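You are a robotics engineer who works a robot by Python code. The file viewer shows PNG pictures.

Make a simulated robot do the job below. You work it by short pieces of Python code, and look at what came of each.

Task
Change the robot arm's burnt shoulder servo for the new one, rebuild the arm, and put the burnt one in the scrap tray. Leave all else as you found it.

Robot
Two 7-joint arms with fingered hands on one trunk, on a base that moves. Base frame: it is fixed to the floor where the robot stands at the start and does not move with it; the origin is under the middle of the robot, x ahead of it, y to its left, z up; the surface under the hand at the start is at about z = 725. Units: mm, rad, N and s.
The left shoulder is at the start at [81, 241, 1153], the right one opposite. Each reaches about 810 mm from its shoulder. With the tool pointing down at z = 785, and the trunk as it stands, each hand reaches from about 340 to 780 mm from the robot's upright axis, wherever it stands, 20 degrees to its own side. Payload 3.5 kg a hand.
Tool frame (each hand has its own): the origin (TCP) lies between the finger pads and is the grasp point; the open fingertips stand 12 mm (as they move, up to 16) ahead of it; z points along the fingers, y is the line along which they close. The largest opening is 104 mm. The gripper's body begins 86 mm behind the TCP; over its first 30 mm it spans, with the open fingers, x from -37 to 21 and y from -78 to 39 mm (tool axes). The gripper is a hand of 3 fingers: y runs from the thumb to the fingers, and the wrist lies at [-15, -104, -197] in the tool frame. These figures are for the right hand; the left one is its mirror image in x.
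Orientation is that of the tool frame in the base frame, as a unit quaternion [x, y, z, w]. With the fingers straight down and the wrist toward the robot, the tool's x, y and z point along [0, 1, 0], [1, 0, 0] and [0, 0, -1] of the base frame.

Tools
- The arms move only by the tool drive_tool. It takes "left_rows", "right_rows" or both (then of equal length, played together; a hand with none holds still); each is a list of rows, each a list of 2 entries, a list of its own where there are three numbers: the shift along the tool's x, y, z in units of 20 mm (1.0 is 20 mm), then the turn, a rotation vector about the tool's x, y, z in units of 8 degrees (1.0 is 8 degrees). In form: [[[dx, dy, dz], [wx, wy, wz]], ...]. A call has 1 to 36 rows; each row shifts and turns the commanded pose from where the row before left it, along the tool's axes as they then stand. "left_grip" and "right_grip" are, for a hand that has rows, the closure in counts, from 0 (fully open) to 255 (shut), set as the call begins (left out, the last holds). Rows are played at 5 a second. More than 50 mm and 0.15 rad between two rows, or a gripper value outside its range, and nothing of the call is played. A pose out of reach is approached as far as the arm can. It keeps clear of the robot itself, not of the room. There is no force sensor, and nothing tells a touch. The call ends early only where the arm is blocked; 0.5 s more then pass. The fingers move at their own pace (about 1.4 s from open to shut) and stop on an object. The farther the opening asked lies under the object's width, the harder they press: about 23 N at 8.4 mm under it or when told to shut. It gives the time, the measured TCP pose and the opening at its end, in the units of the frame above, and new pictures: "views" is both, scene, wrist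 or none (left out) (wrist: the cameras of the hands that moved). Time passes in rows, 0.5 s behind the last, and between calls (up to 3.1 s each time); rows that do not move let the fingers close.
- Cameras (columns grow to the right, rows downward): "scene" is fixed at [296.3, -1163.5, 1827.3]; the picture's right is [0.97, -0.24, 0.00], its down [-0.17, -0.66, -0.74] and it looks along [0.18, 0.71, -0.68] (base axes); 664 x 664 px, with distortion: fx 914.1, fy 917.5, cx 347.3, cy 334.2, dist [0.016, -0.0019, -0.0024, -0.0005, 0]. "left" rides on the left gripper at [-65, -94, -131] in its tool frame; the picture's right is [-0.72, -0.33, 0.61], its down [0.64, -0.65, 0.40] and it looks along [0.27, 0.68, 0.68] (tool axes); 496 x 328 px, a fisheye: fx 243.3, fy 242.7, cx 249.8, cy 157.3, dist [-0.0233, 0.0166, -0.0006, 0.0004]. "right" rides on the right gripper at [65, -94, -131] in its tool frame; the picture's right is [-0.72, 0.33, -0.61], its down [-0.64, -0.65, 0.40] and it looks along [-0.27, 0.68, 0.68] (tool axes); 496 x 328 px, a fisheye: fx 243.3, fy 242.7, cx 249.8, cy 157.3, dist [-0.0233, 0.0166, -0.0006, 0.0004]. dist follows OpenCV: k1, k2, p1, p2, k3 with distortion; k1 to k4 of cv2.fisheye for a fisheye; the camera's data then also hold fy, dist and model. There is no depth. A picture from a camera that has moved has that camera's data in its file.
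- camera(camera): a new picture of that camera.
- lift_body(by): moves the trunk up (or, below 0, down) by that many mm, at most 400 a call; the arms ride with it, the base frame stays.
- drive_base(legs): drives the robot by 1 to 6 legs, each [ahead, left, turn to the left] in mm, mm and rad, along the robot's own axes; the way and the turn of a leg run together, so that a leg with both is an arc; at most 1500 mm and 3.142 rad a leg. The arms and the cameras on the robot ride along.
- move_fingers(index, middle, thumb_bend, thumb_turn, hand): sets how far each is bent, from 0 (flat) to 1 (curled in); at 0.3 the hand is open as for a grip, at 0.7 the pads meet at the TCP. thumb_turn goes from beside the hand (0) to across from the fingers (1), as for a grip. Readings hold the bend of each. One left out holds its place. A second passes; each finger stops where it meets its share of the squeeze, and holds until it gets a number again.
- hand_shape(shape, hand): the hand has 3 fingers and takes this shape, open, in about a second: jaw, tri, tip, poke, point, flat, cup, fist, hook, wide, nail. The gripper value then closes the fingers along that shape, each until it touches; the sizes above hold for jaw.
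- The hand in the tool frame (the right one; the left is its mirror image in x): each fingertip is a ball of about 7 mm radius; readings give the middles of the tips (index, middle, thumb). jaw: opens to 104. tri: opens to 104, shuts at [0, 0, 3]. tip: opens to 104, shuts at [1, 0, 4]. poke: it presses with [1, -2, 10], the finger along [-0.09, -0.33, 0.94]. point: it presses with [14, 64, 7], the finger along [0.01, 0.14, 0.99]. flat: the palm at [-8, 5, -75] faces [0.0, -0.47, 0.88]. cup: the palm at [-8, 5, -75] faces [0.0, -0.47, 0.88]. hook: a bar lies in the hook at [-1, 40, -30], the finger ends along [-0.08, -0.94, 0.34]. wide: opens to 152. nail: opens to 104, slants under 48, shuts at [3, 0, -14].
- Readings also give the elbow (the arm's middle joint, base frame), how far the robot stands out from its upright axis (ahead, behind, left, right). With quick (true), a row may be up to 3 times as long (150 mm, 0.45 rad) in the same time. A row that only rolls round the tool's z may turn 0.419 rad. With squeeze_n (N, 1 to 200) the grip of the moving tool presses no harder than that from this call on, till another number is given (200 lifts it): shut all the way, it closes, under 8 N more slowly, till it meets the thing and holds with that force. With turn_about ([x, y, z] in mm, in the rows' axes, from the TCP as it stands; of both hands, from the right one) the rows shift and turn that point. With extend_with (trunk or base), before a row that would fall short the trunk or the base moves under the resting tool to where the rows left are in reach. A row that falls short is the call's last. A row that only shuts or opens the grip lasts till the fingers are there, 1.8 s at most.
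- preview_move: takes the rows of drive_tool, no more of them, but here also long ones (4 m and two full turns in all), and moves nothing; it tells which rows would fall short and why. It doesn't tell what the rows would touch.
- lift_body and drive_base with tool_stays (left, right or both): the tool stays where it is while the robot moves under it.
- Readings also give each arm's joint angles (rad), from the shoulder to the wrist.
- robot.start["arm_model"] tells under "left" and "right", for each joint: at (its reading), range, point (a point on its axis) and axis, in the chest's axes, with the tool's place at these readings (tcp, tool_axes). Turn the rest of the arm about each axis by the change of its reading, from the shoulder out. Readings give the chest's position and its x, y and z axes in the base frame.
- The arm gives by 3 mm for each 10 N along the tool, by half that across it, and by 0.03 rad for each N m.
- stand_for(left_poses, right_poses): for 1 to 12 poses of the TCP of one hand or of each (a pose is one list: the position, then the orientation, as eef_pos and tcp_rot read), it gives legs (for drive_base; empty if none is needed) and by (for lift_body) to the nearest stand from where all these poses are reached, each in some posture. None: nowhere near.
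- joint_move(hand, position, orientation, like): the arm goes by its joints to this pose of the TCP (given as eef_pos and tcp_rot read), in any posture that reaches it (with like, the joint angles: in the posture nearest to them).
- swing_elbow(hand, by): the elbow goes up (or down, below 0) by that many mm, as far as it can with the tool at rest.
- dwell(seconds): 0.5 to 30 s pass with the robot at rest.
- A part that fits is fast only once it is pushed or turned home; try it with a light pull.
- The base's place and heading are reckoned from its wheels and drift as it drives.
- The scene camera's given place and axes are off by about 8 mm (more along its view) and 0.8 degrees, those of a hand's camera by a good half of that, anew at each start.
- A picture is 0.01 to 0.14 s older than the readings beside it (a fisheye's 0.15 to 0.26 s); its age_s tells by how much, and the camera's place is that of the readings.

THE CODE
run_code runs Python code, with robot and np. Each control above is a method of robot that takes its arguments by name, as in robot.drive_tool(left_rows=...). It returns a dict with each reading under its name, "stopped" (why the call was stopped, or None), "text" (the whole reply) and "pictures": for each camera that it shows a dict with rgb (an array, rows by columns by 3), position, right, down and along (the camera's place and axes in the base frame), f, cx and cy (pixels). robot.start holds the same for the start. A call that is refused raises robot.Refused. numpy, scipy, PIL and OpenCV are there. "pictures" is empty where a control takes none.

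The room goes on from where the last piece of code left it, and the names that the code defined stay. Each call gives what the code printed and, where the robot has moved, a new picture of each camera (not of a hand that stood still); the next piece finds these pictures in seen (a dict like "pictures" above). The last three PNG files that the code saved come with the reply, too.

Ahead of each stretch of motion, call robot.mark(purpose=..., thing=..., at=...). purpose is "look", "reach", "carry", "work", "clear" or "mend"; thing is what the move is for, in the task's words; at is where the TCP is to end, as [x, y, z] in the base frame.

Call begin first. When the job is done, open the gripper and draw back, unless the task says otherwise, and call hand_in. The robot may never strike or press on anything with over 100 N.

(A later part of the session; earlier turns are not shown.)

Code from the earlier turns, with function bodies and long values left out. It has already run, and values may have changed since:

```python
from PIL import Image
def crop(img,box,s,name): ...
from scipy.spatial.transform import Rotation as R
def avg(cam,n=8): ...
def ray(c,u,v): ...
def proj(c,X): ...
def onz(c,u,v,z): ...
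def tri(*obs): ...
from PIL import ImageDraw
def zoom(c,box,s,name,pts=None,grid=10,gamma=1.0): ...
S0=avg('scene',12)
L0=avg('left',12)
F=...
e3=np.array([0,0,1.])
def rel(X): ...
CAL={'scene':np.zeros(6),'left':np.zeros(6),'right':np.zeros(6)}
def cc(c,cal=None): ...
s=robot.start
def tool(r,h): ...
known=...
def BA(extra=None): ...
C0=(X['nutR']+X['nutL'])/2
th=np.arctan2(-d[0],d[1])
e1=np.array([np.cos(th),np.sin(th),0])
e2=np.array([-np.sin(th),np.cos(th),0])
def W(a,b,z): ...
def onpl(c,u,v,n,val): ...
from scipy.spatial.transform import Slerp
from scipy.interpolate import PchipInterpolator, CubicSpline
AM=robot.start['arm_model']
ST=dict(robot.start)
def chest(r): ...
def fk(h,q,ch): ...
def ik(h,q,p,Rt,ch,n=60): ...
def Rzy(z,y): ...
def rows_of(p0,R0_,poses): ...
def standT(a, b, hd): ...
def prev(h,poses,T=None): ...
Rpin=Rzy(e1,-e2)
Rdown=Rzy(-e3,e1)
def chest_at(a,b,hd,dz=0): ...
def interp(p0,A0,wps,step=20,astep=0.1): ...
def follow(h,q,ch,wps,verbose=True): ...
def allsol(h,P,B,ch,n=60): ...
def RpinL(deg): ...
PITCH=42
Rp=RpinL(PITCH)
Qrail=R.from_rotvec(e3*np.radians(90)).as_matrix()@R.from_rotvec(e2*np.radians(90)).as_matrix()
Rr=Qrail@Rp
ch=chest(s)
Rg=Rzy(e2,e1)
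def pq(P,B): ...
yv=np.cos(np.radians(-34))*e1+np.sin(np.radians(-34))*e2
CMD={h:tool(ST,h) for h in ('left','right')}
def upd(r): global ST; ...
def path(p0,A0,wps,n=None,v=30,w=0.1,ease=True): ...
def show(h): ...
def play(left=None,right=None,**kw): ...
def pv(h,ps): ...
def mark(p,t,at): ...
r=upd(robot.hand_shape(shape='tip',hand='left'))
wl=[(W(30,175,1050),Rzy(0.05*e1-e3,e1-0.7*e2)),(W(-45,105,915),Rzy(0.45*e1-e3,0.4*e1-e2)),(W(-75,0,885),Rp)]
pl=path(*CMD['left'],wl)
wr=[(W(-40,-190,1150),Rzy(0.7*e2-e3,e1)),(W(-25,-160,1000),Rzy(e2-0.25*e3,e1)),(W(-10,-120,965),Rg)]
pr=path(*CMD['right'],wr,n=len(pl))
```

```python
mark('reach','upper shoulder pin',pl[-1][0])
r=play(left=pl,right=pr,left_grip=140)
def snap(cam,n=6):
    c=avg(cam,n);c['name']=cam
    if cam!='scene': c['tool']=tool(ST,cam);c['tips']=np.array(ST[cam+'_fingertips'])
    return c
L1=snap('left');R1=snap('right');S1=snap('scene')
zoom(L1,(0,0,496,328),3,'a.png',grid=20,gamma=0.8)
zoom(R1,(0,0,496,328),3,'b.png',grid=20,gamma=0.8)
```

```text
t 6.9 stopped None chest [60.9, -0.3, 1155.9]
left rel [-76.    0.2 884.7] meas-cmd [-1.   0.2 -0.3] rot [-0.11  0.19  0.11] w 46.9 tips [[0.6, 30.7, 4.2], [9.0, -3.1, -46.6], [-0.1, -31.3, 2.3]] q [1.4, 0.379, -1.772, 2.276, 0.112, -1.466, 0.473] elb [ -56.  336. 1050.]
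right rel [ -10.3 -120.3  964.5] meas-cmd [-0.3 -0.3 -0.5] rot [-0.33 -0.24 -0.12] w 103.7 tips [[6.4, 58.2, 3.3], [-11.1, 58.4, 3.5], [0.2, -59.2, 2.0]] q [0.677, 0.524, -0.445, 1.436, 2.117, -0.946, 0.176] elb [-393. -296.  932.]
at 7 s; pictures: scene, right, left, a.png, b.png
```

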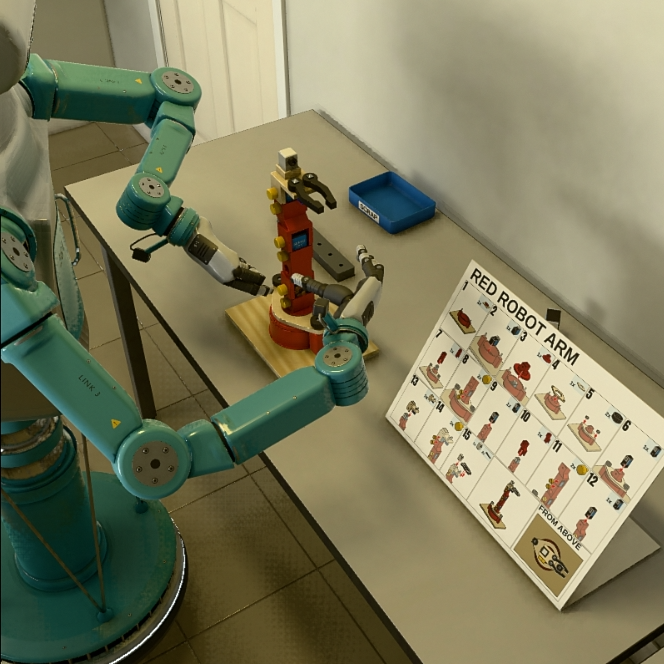

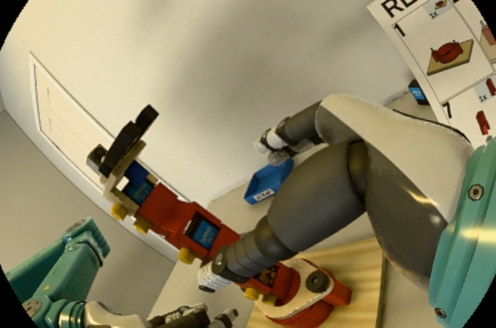

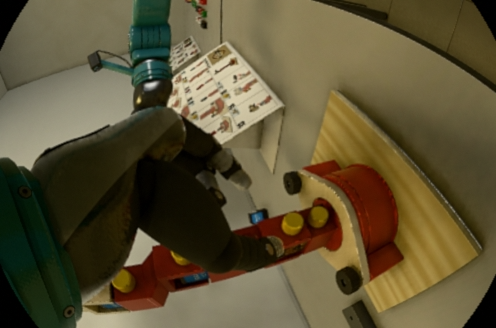

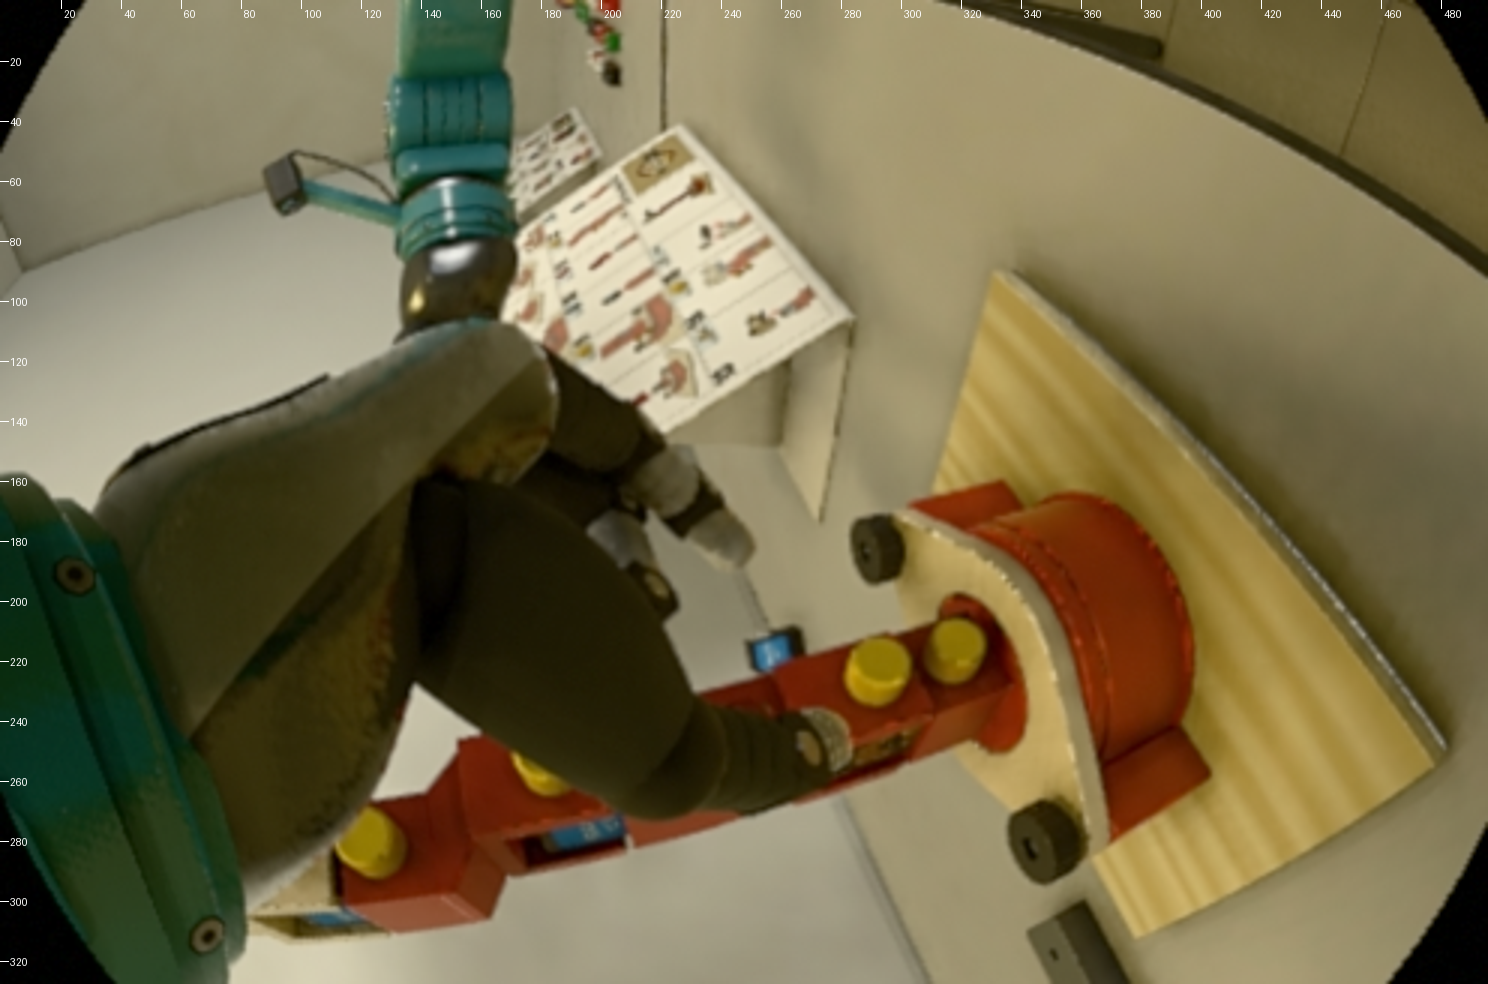

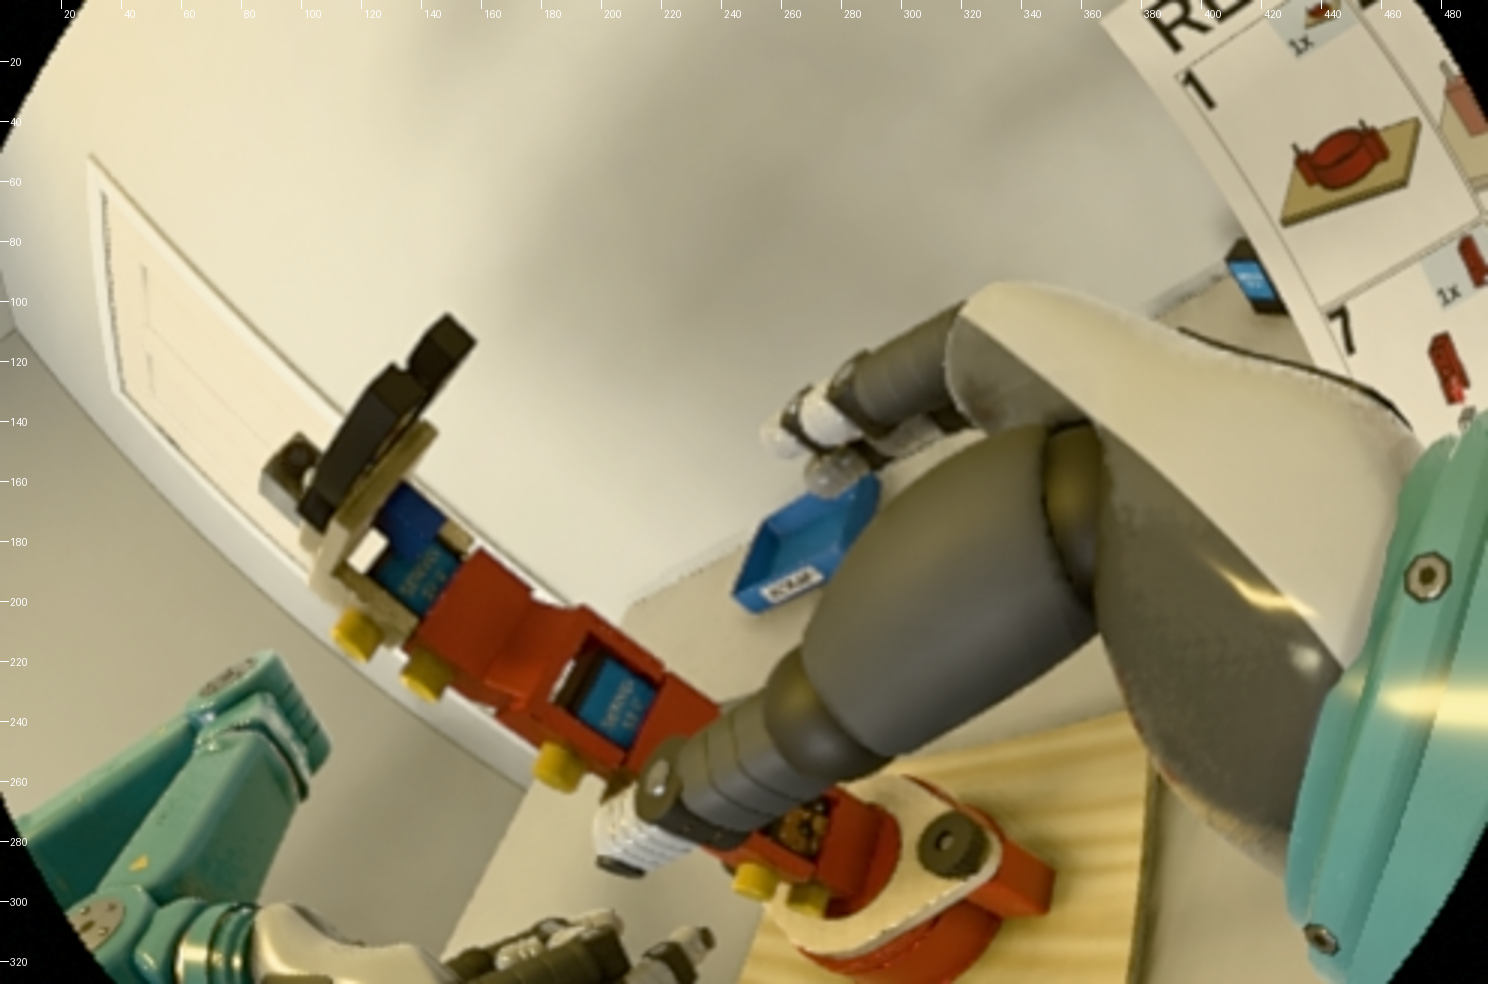

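```python
zoom(L1,(250,160,380,300),9,'a.png',grid=10,gamma=0.65)
zoom(R1,(230,245,360,328),10,'b.png',grid=10,gamma=0.65)
zoom(R1,(85,140,245,280),8,'c.png',grid=10,gamma=0.65)
```

```text
at 7 s; pictures: a.png, b.png, c.png
```

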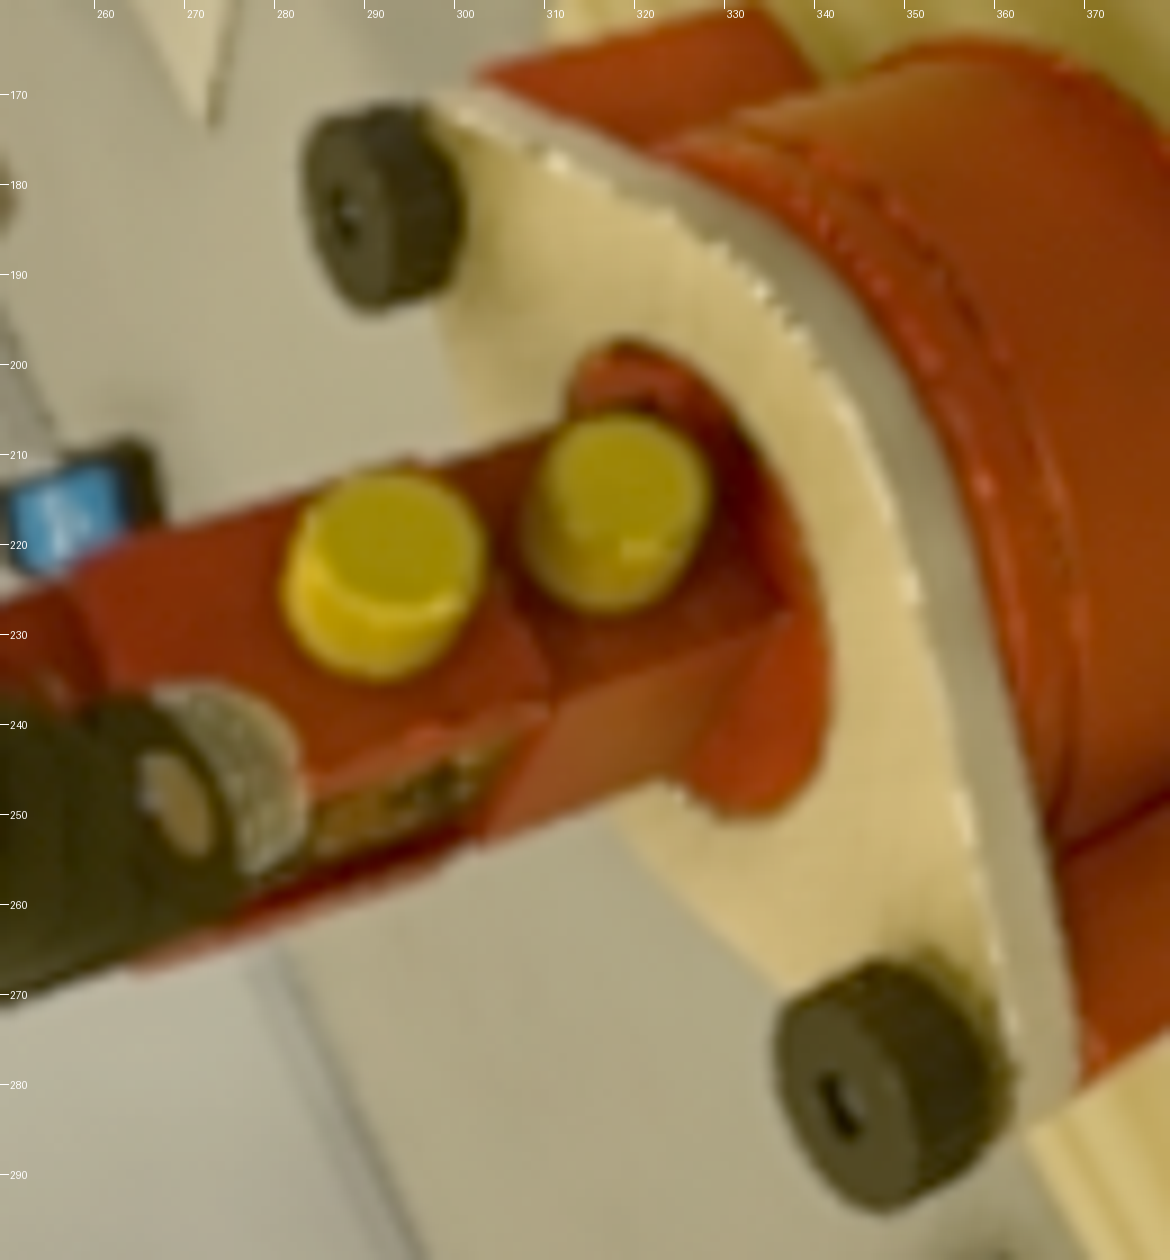

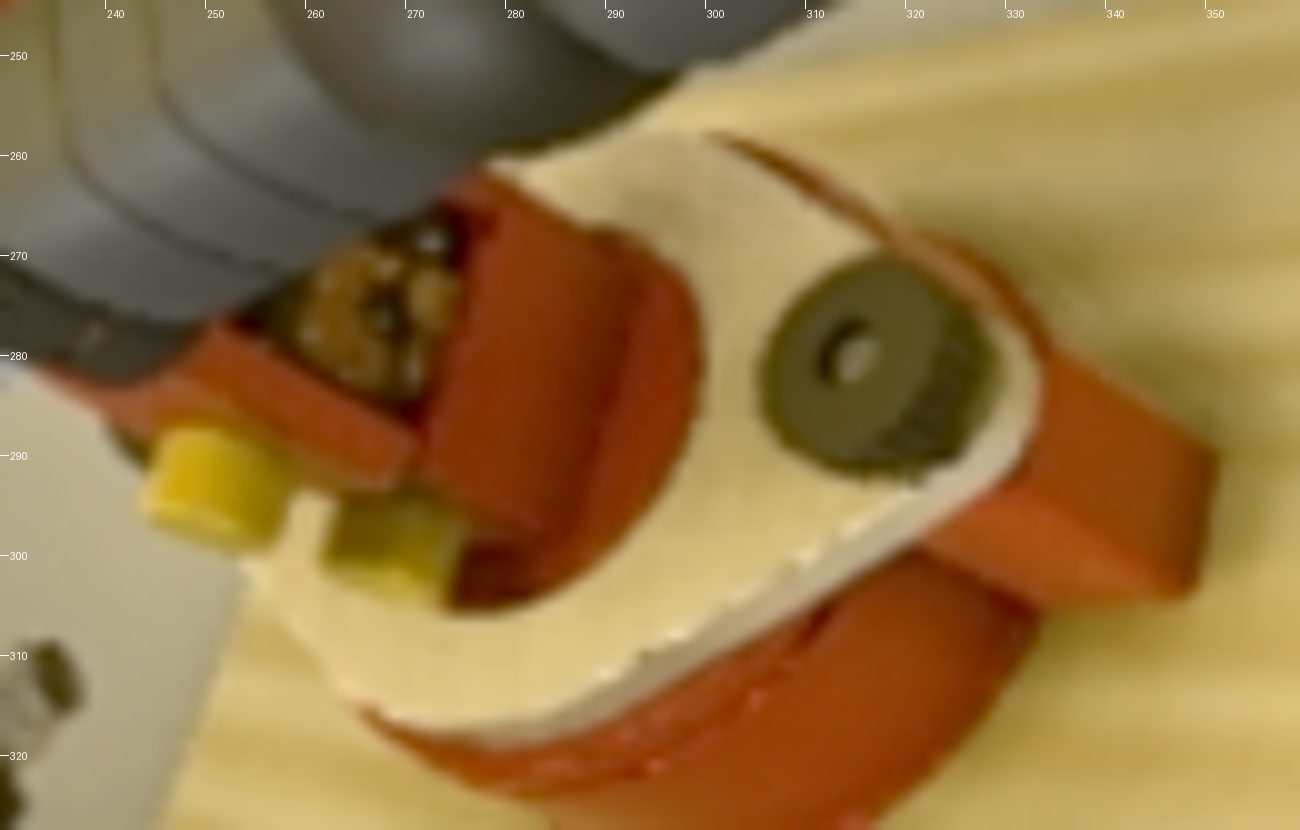

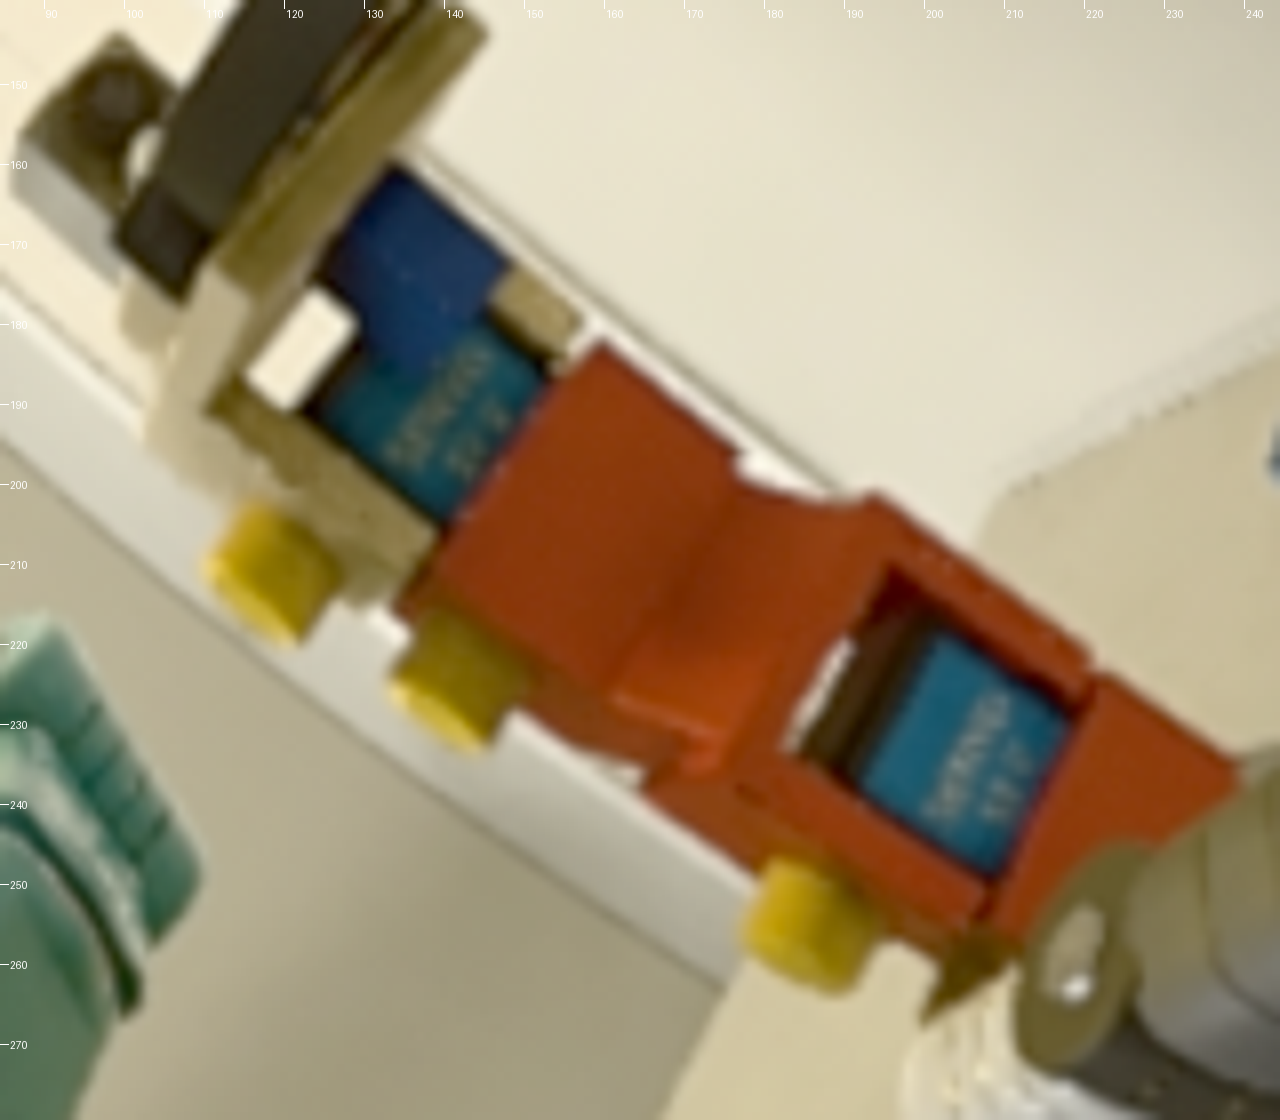

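```python
F['nutR']+=[(L1,288.3,183.3),(R1,314.5,279.7)]
F['nutL']+=[(L1,343.2,282.6)]
F['A']+=[(L1,478.3,253.3)];F['B']+=[(L1,332,89.7)]
F['D']=[(L0,388,229.7),(L1,378.3,311.7)]
F['sheetBL']+=[(L1,283.7,106)];F['sheetfoot']+=[(L1,273,173.5)]
F['h1']+=[(L1,350.7,317.5)]
F['p1']=[(L1,319,213.7),(R1,267.7,301.7),(S0,282.5,303.2)]
F['p2']=[(L1,293.5,220),(R1,248.7,296),(S0,279.6,290.4)]
F['p4']=[(R1,182.7,258.5),(S0,276.8,242.3)]
F['p5']=[(R1,138.7,229),(S0,272.7,209)]
F['p6']=[(R1,116,215.2),(S0,269.5,193.8)]
F['corner']+=[(R1,209,201)]
F['lugR_nb']=[(S0,317.3,354.8),(R1,348.7,304),(L1,334,160)]
F['lugR_fb']=[(S0,327.2,350.5),(R1,351.2,289.7)]
tl=L1['tool']
known+=[(L1,tl[0]+tl[1]@L1['tips'][0],(242.5,180.5),1.0),(L1,tl[0]+tl[1]@L1['tips'][2],(272,247),2.5)]
def ex(X,g): return [(X['D'][2]-X['A'][2])/0.5,(X['lugR_nb'][2]-X['A'][2])/0.7,(X['lugR_fb'][2]-X['A'][2])/0.7]
X=BA(ex);print(CAL)
def setframe():
    global C0,th,e1,e2
    C0=(X['nutR']+X['nutL'])/2;C0[2]=0
    d=X['A']-X['B']+X['D']-X['C']+X['nutL']-X['nutR'];th=np.arctan2(-d[0],d[1])
    e1=np.array([np.cos(th),np.sin(th),0]); e2=np.array([-np.sin(th),np.cos(th),0]);print(C0,np.degrees(th))
setframe()
for k in X: print(k,rel(X[k]),[np.round(proj(cc(c),X[k])[0]-[u,v],1).tolist() for c,u,v in F[k]])
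for c,Xk,uv,sg in known: print(c['name'],np.round(proj(cc(c),Xk)[0]-uv,1))
```

```text
rms 0.729312387793707
{'scene': array([ -5.914,   8.314, -28.35 ,   0.006,   0.005,   0.004]), 'left': array([-1.166, -2.996,  0.405, -0.002,  0.01 , -0.007]), 'right': array([-0.061, -0.217,  0.506, -0.009,  0.001, -0.002])}
[510.39   23.412   0.   ] 18.476748752763324
A [-89.5 119.7 739.8] [[0.1, -0.3], [-0.1, 0.3], [-0.4, 0.6], [-0.1, -0.2]]
B [ -89.9 -119.5  739.4] [[-0.4, 0.5], [-0.1, -0.0], [-0.4, 0.1], [-0.8, 0.2]]
C [  90.1 -120.2  739.4] [[-0.0, -0.1], [-0.0, 0.0], [0.1, -0.1]]
nutR [  0.2 -66.2 811.7] [[0.1, 0.1], [0.5, 0.1], [-0.2, 0.4], [-0.1, 0.3]]
nutL [ -0.2  66.2 812. ] [[0.2, -0.5], [-0.1, -0.2], [0.1, 0.0], [0.2, -0.3]]
g1 [ -12.4  -29.1 1071.2] [[0.5, -0.0], [-0.1, 0.0], [0.2, 0.1]]
g2 [  13.7  -29.3 1071.1] [[-0.1, 0.0], [0.1, -0.1], [0.0, -0.0]]
camtop [   0.8   14.4 1094.4] [[0.1, -0.2], [0.0, 0.2], [-0.1, 0.0]]
h1 [157.1 108.5 748.2] [[0.1, -0.1], [0.3, 0.1], [0.2, -0.2], [0.3, 0.2]]
h2 [157.7 148.9 748. ] [[0.0, -0.1], [-0.1, 0.0], [0.1, -0.0]]
h3 [157.6 188.7 748.1] [[-0.1, 0.0], [0.1, 0.0], [-0.1, -0.1]]
h4 [157.5 229.2 748.1] [[-0.1, 0.0], [-0.0, -0.1]]
h5 [157.3 269.  748. ] [[-0.2, -0.0], [0.0, -0.2]]
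servo [ 374.5 -249.9  777.1] [[0.1, -0.1], [0.2, -0.1], [0.3, 0.5]]
t_nl [308.2 309.3 758. ] [[0.1, -0.4], [-0.2, 0.1], [0.2, -0.1]]
t_nr [314.7 162.1 758. ] [[-0.1, -0.1], [-0.2, -0.3], [0.2, -0.5]]
t_fr [427.4 164.4 758.2] [[-0.2, 0.2], [0.3, -0.0], [-0.4, -0.0]]
t_fl [418.3 315.  758.3] [[0.3, 0.6], [-0.6, 0.0], [-0.2, 0.2]]
corner [447.7 691.2 728.7] [[-0.0, -0.0], [-0.1, 0.0], [0.6, 0.4]]
sheetBL [  14.6 -251.3  728.5] [[0.0, 0.0], [-0.4, -0.3], [-0.0, -0.2], [0.0, -0.3]]
sheetTL [ 166.7 -251.   987.9] [[0.0, -0.0], [-0.1, 0.1]]
sheetfoot [ 204.9 -254.   727.9] [[0.7, 0.1], [0.3, 0.3], [-0.0, 0.5]]
D [ 90.1 118.8 739.9] [[0.0, -0.6], [0.2, 0.1]]
p1 [-30.4  -0.2 814.6] [[0.1, -0.2], [-0.1, 0.1], [0.6, -0.5]]
p2 [-35.5   0.6 844. ] [[-0.3, 0.4], [1.2, 1.3], [-0.1, -0.0]]
p4 [-35.4   0.2 945.3] [[0.0, -0.1], [-0.2, 0.1]]
p5 [ -32.5   15.  1000.6] [[0.1, -0.4], [-0.9, 0.2]]
p6 [ -35.6   17.2 1029.3] [[0.1, -0.4], [-1.1, 0.2]]
lugR_nb [ -9.8 -76.5 740. ] [[-0.1, 0.2], [-0.1, -0.3], [0.1, -0.1]]
lugR_fb [ 11.2 -76.4 739.8] [[0.2, 0.1], [-0.1, 0.1]]
scene [ 1.2 -0.1]
scene [-0.6  1.2]
right [-1.3  0.1]
right [-1.  -0.1]
right [ 1.  -0.2]
left [-0.  -0.8]
left [ 0.2 -1.4]
left [-2.   0.5]
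left [-0.2  0.1]
left [-0.9 -0.3]
at 7 s; pictures: none, as the robot has not moved
```

```python
def circ(c,ax,r,n=40):
    ax=np.array(ax,float);ax/=np.linalg.norm(ax);u=np.cross(ax,[0.3,0.5,0.8]);u/=np.linalg.norm(u);v=np.cross(ax,u);t=np.linspace(0,2*np.pi,n+1)
    return np.array(c)+r*(np.outer(np.cos(t),u)+np.outer(np.sin(t),v))
def seg(a,b,n=8): return np.linspace(a,b,n)
def box(a0,a1,b0,b1,z0,z1,f=None):
    f=f or W;L=[]
    for b in (b0,b1):
        for z in (z0,z1): L.append(seg(f(a0,b,z),f(a1,b,z)))
    for a in (a0,a1):
        for z in (z0,z1): L.append(seg(f(a,b0,z),f(a,b1,z)))
        for b in (b0,b1): L.append(seg(f(a,b,z0),f(a,b,z1)))
    return L
def over(c,box_,s,name,lines=(),gamma=0.65,grid=10,raw=False):
    zoom(c,box_,s,name,grid=grid,gamma=gamma)
    im=Image.open(name);d=ImageDraw.Draw(im);k=c if raw else cc(c)
    for i,L in enumerate(lines):
        col=(0,255,255)
        if isinstance(L,tuple): L,col=L
        uv=(proj(k,L)+.5-box_[:2])*s; d.line([tuple(x) for x in uv],fill=col,width=1)
    im.save(name)
def ball(c,P,r): return circ(P,P-cc(c)['position'],r)
def tipsw(h):
    p,A=tool(ST,h);return [p+A@np.array(t) for t in ST[h+'_fingertips']]
def pinl(a,b,z,r=9,l=12): return [circ(W(a,b,z),e1,r),circ(W(a+l,b,z),e1,r)]
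ln=pinl(-31,0,814.5)+pinl(-35.5,0,844.3)+[(x,(0,255,0)) for x in box(-19,19,-17,17,799,829)]+[(x,(255,0,255)) for x in box(-23.5,23.5,-17,17,829.5,872)]
over(L1,(225,160,355,270),10,'a.png',ln+[ball(L1,t,7) for t in tipsw('left')])
over(R1,(205,245,315,328),11,'b.png',ln+[ball(R1,t,7) for t in tipsw('left')])
over(S0,(260,260,330,330),14,'c.png',ln)
```

```text
at 7 s; pictures: a.png, b.png, c.png
```

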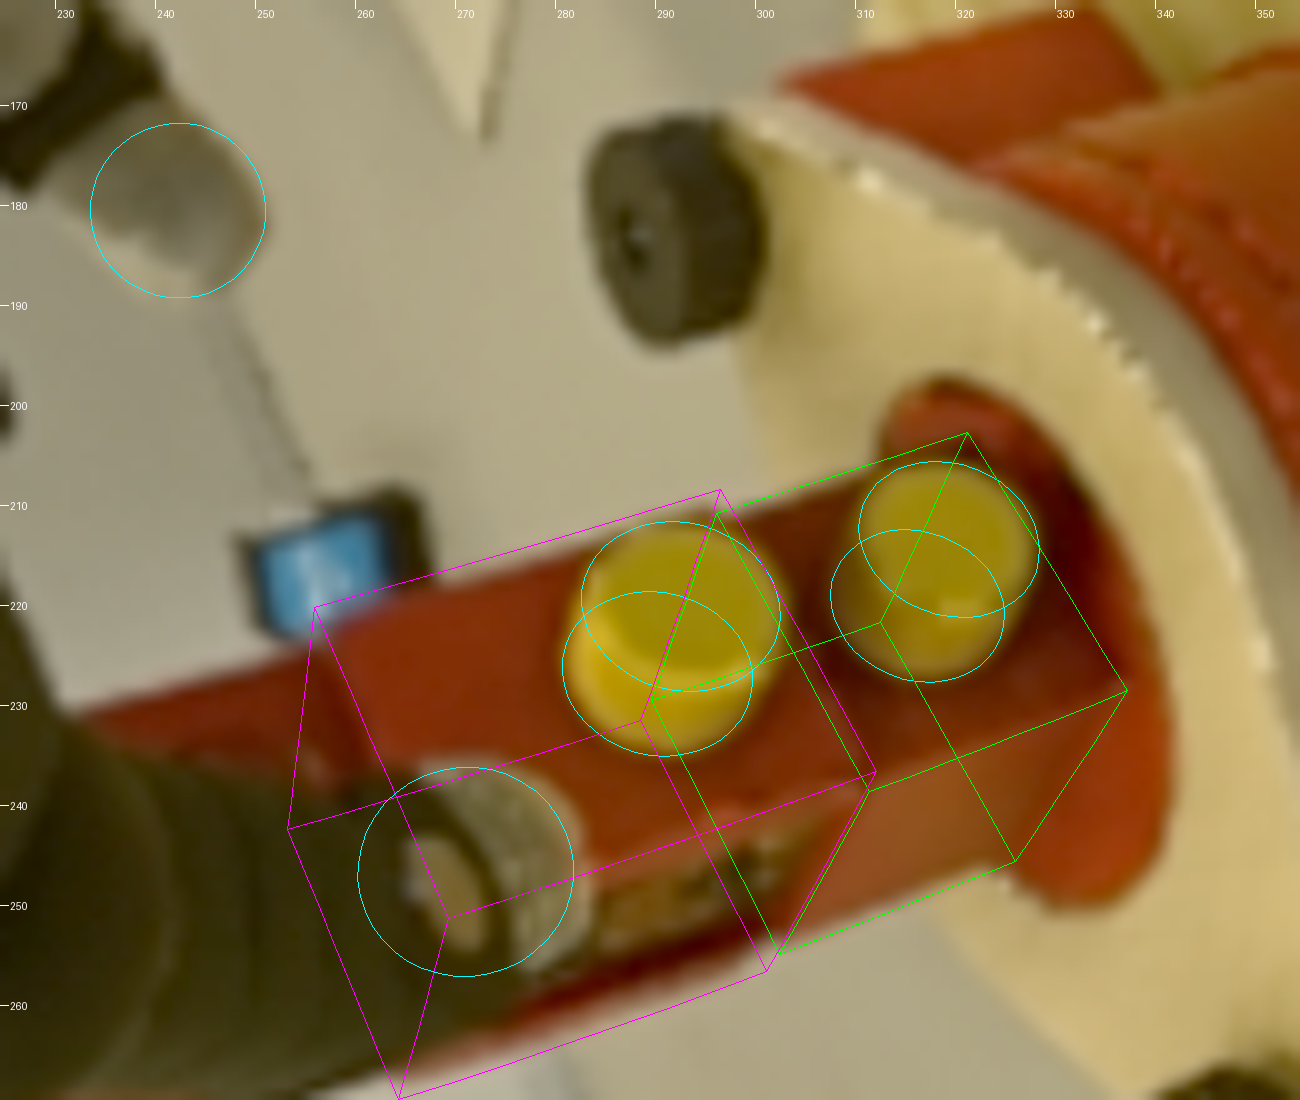

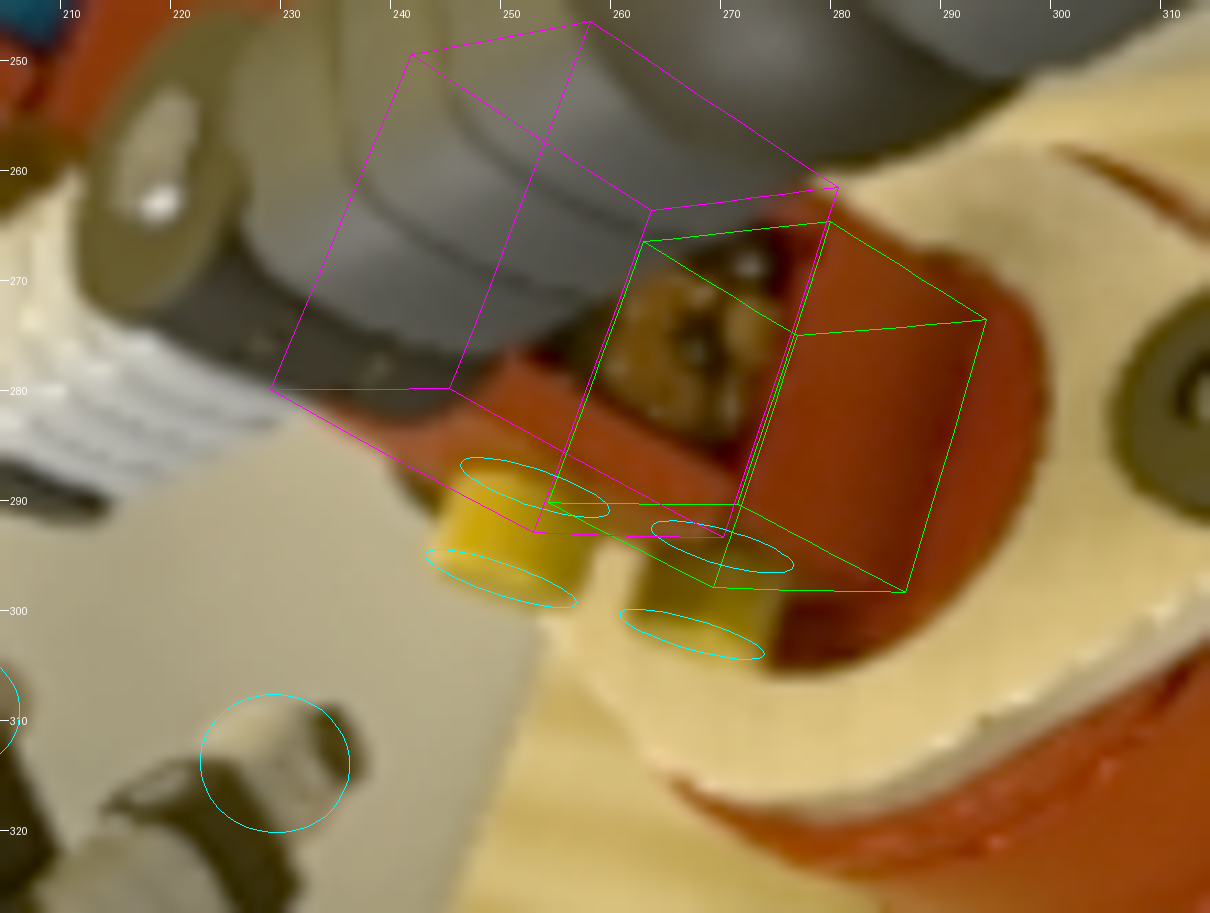

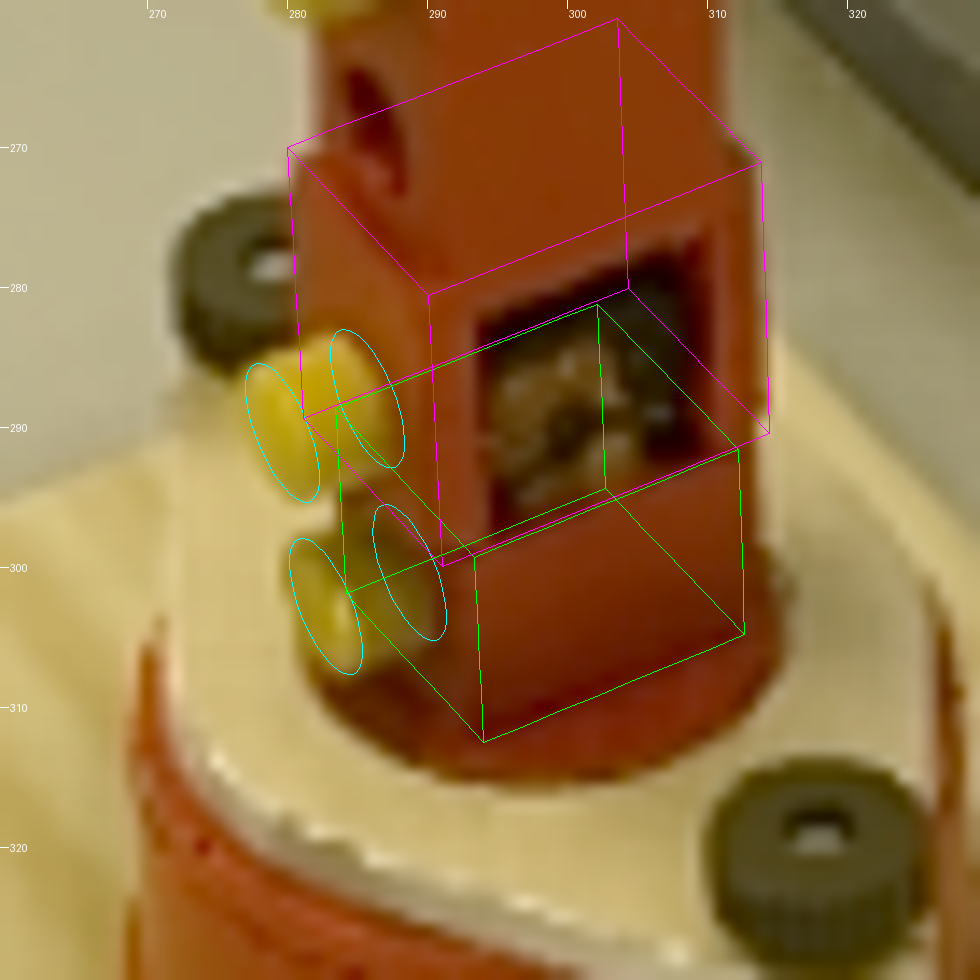

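```python
def align(A,dtool,dworld):
    a=A@dtool;a/=np.linalg.norm(a);b=dworld/np.linalg.norm(dworld);ax=np.cross(a,b)
    return R.from_rotvec(ax/max(np.linalg.norm(ax),1e-9)*np.arcsin(np.linalg.norm(ax))).as_matrix()@A
Rp=align(RpinL(PITCH),np.array([0.6,32,1.5]),-e2)
Mt=np.array([0.2,-0.3,3.4])
G2=W(-31,0,844.3)-Rp@Mt
mark('reach','upper shoulder pin',G2)
r=play(left=path(*CMD['left'],[(G2+0.6*e1,Rp)],v=12),left_grip=184)
L2=snap('left');R2=snap('right');S2=snap('scene')
print([rel(t) for t in tipsw('left')])
ln=pinl(-31,0,814.5)+pinl(-35.2,0,844.3)+[(x,(0,255,0)) for x in box(-19,19,-16.3,16.3,799,829)]+[(x,(255,0,255)) for x in box(-22.7,22.7,-16,16,829.5,872)]
def three(ln,cams,boxes,ss,h='left',gamma=0.65):
    for c,b,s_,n in zip(cams,boxes,ss,'abc'):
        over(c,b,s_,n+'.png',list(ln)+([(ball(c,t,7),(255,255,255)) for t in tipsw(h)] if h else []),gamma=gamma)
three(ln,(L2,R2,S2),((210,160,330,280),(215,255,305,328),(250,255,330,330)),(9,12,12))
```

```text
t 8.8 stopped None chest [60.9, -0.4, 1155.9]
left rel [-33.4  -0.1 847.2] meas-cmd [-0.3 -0.   0.8] rot [ 0.41 -0.07  0.22] w 30.2 tips [[0.5, 20.5, 3.5], [9.0, -3.1, -46.6], [-0.4, -22.6, 3.4]] q [1.367, 0.464, -1.808, 2.129, 0.035, -1.201, 0.45] elb [ -56.  364. 1046.]
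[array([-31.3, -20.8, 845.4]), array([-61.8,   4.6, 885. ]), array([-30.1,  22.3, 844.4])]
at 9 s; pictures: scene, left, a.png, b.png, c.png
```

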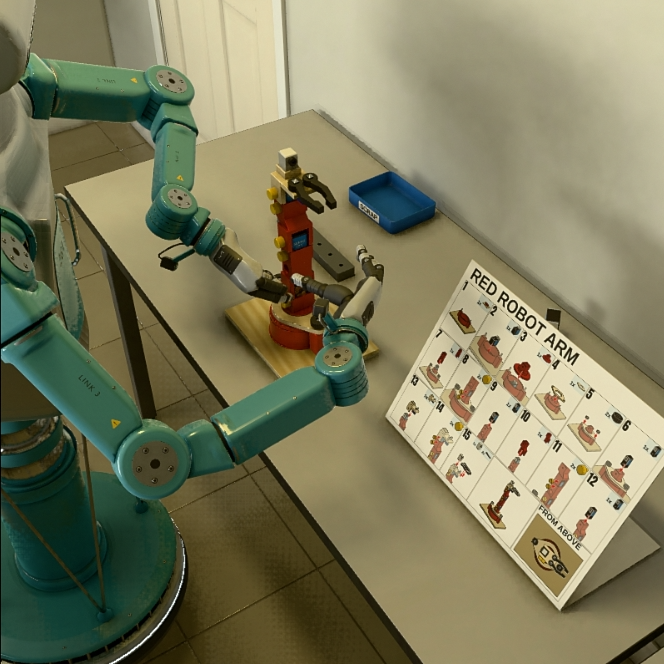

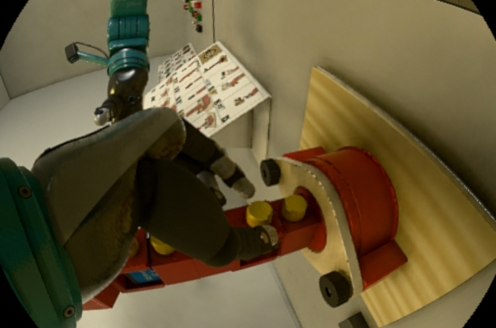

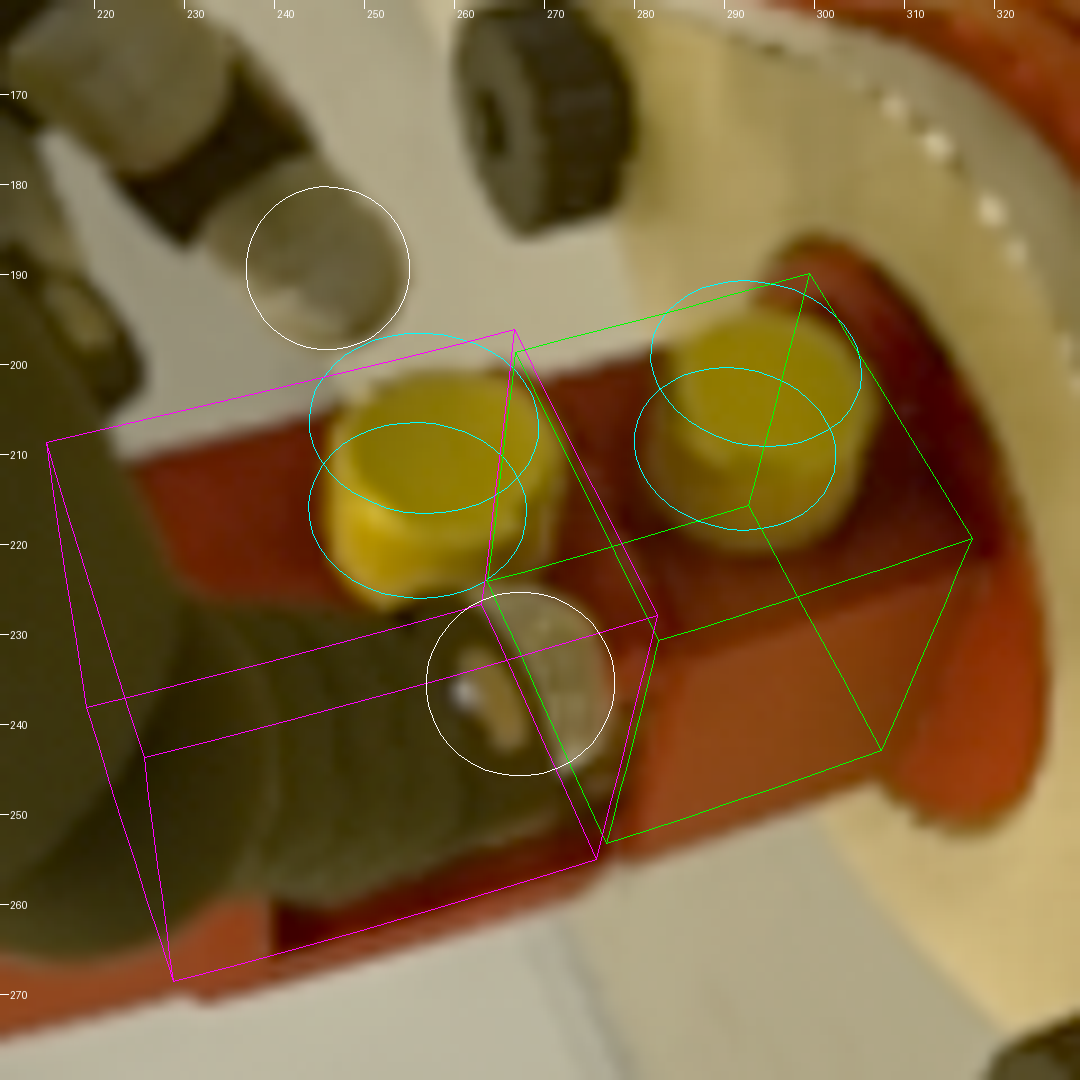

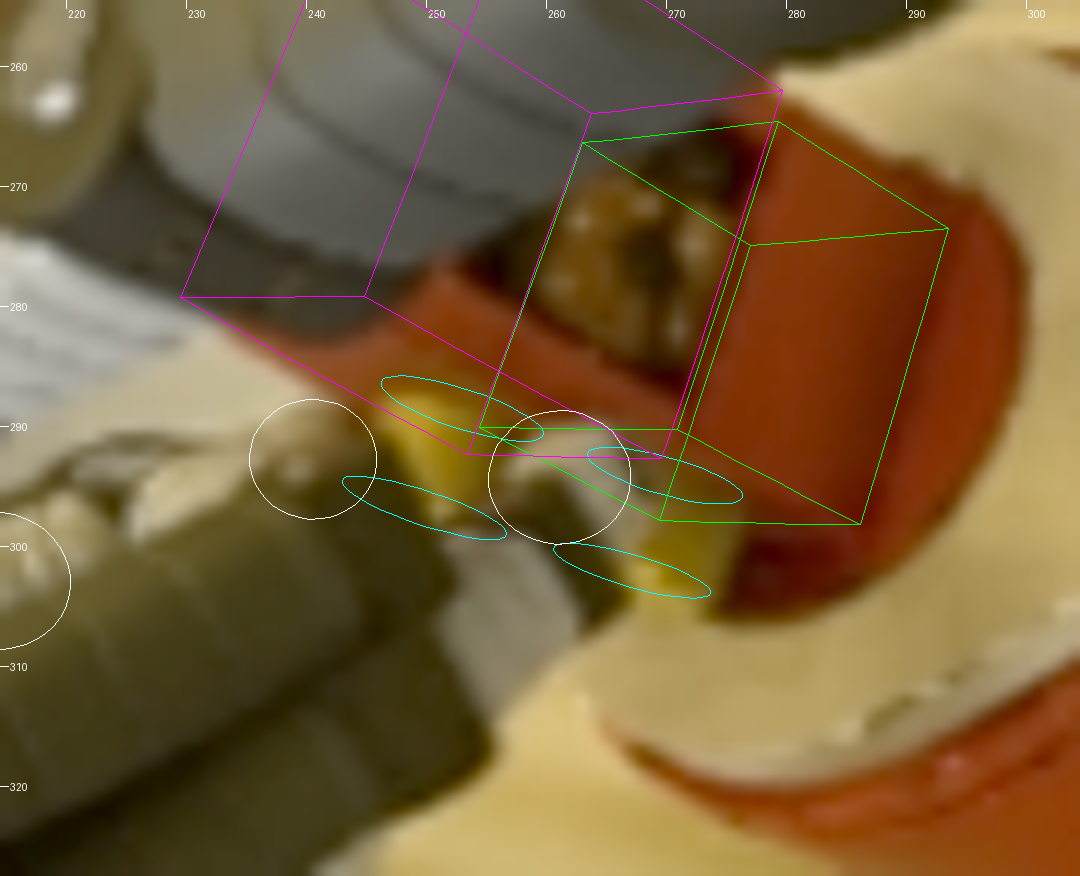

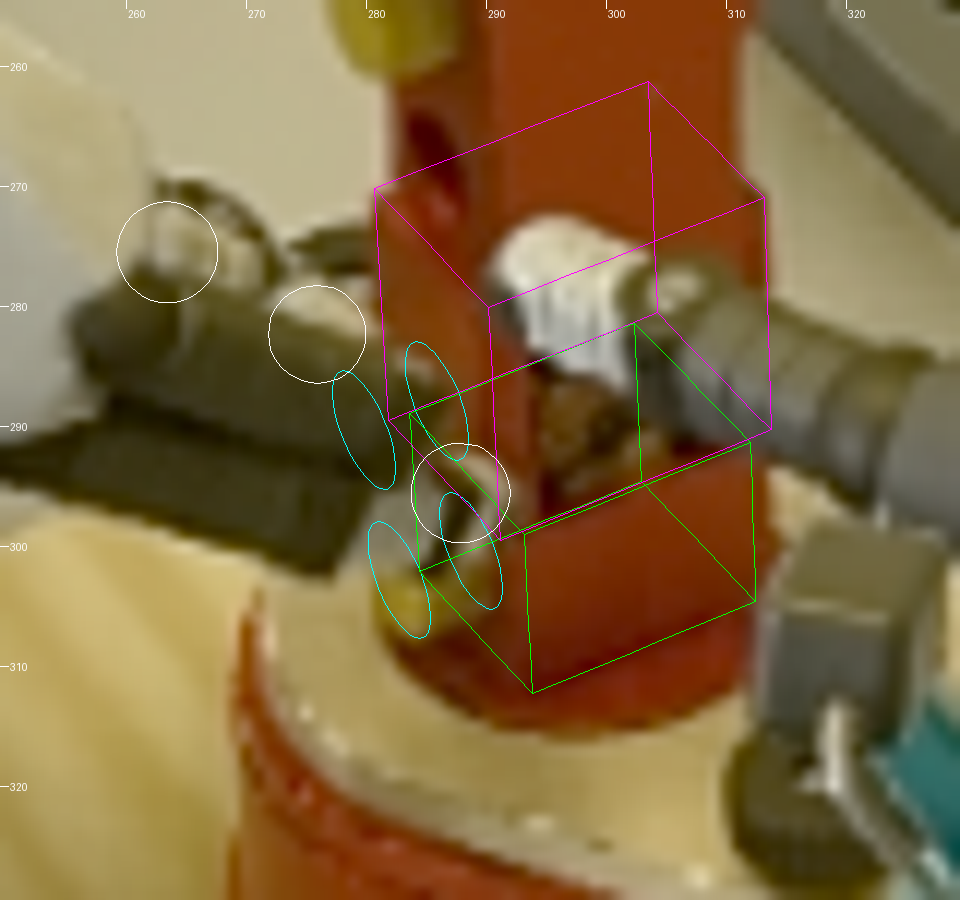

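```python
ln2=[circ(X['nutR'],e3,12),circ(X['nutL'],e3,12),circ(X['nutR'],e3,3.5),circ(X['nutL'],e3,3.5)]+box(-90,90,-120,120,728,739.8)+[seg(X['sheetBL'],X['sheetfoot']),seg(X['sheetBL'],X['sheetTL'])]
over(L2,(200,30,496,328),4.5,'a.png',ln2+ln,gamma=0.7,grid=20)
over(L1,(200,30,496,328),4.5,'b.png',ln2+ln,gamma=0.7,grid=20)
for c in (L0,L1,L2):
    p,A=c.get('tool',tool(s,'left'));print(A.T@(c['position']-p),A.T@c['along'],A.T@c['right'])
print(fk('left',ST['left_joint angles'],chest(ST))[0],ST['left_eef_pos'],ST['robot x, y, heading'],ST['chest axes'])
```

```text
[ -65.1  -93.1 -131.4] [0.27  0.684 0.678] [-0.719 -0.325  0.614]
[ -65.258  -92.876 -130.343] [0.269 0.684 0.678] [-0.719 -0.326  0.614]
[ -65.271  -93.009 -130.242] [0.27  0.684 0.678] [-0.72  -0.324  0.614]
[479.026  12.121 846.135] [478.8, 12.7, 847.2] [0.4, 0.2, -0.002] [[0.9854, 0.0, -0.1704], [0.0, 1.0, 0.0], [0.1704, 0.0, 0.9854]]
at 9 s; pictures: a.png, b.png
```

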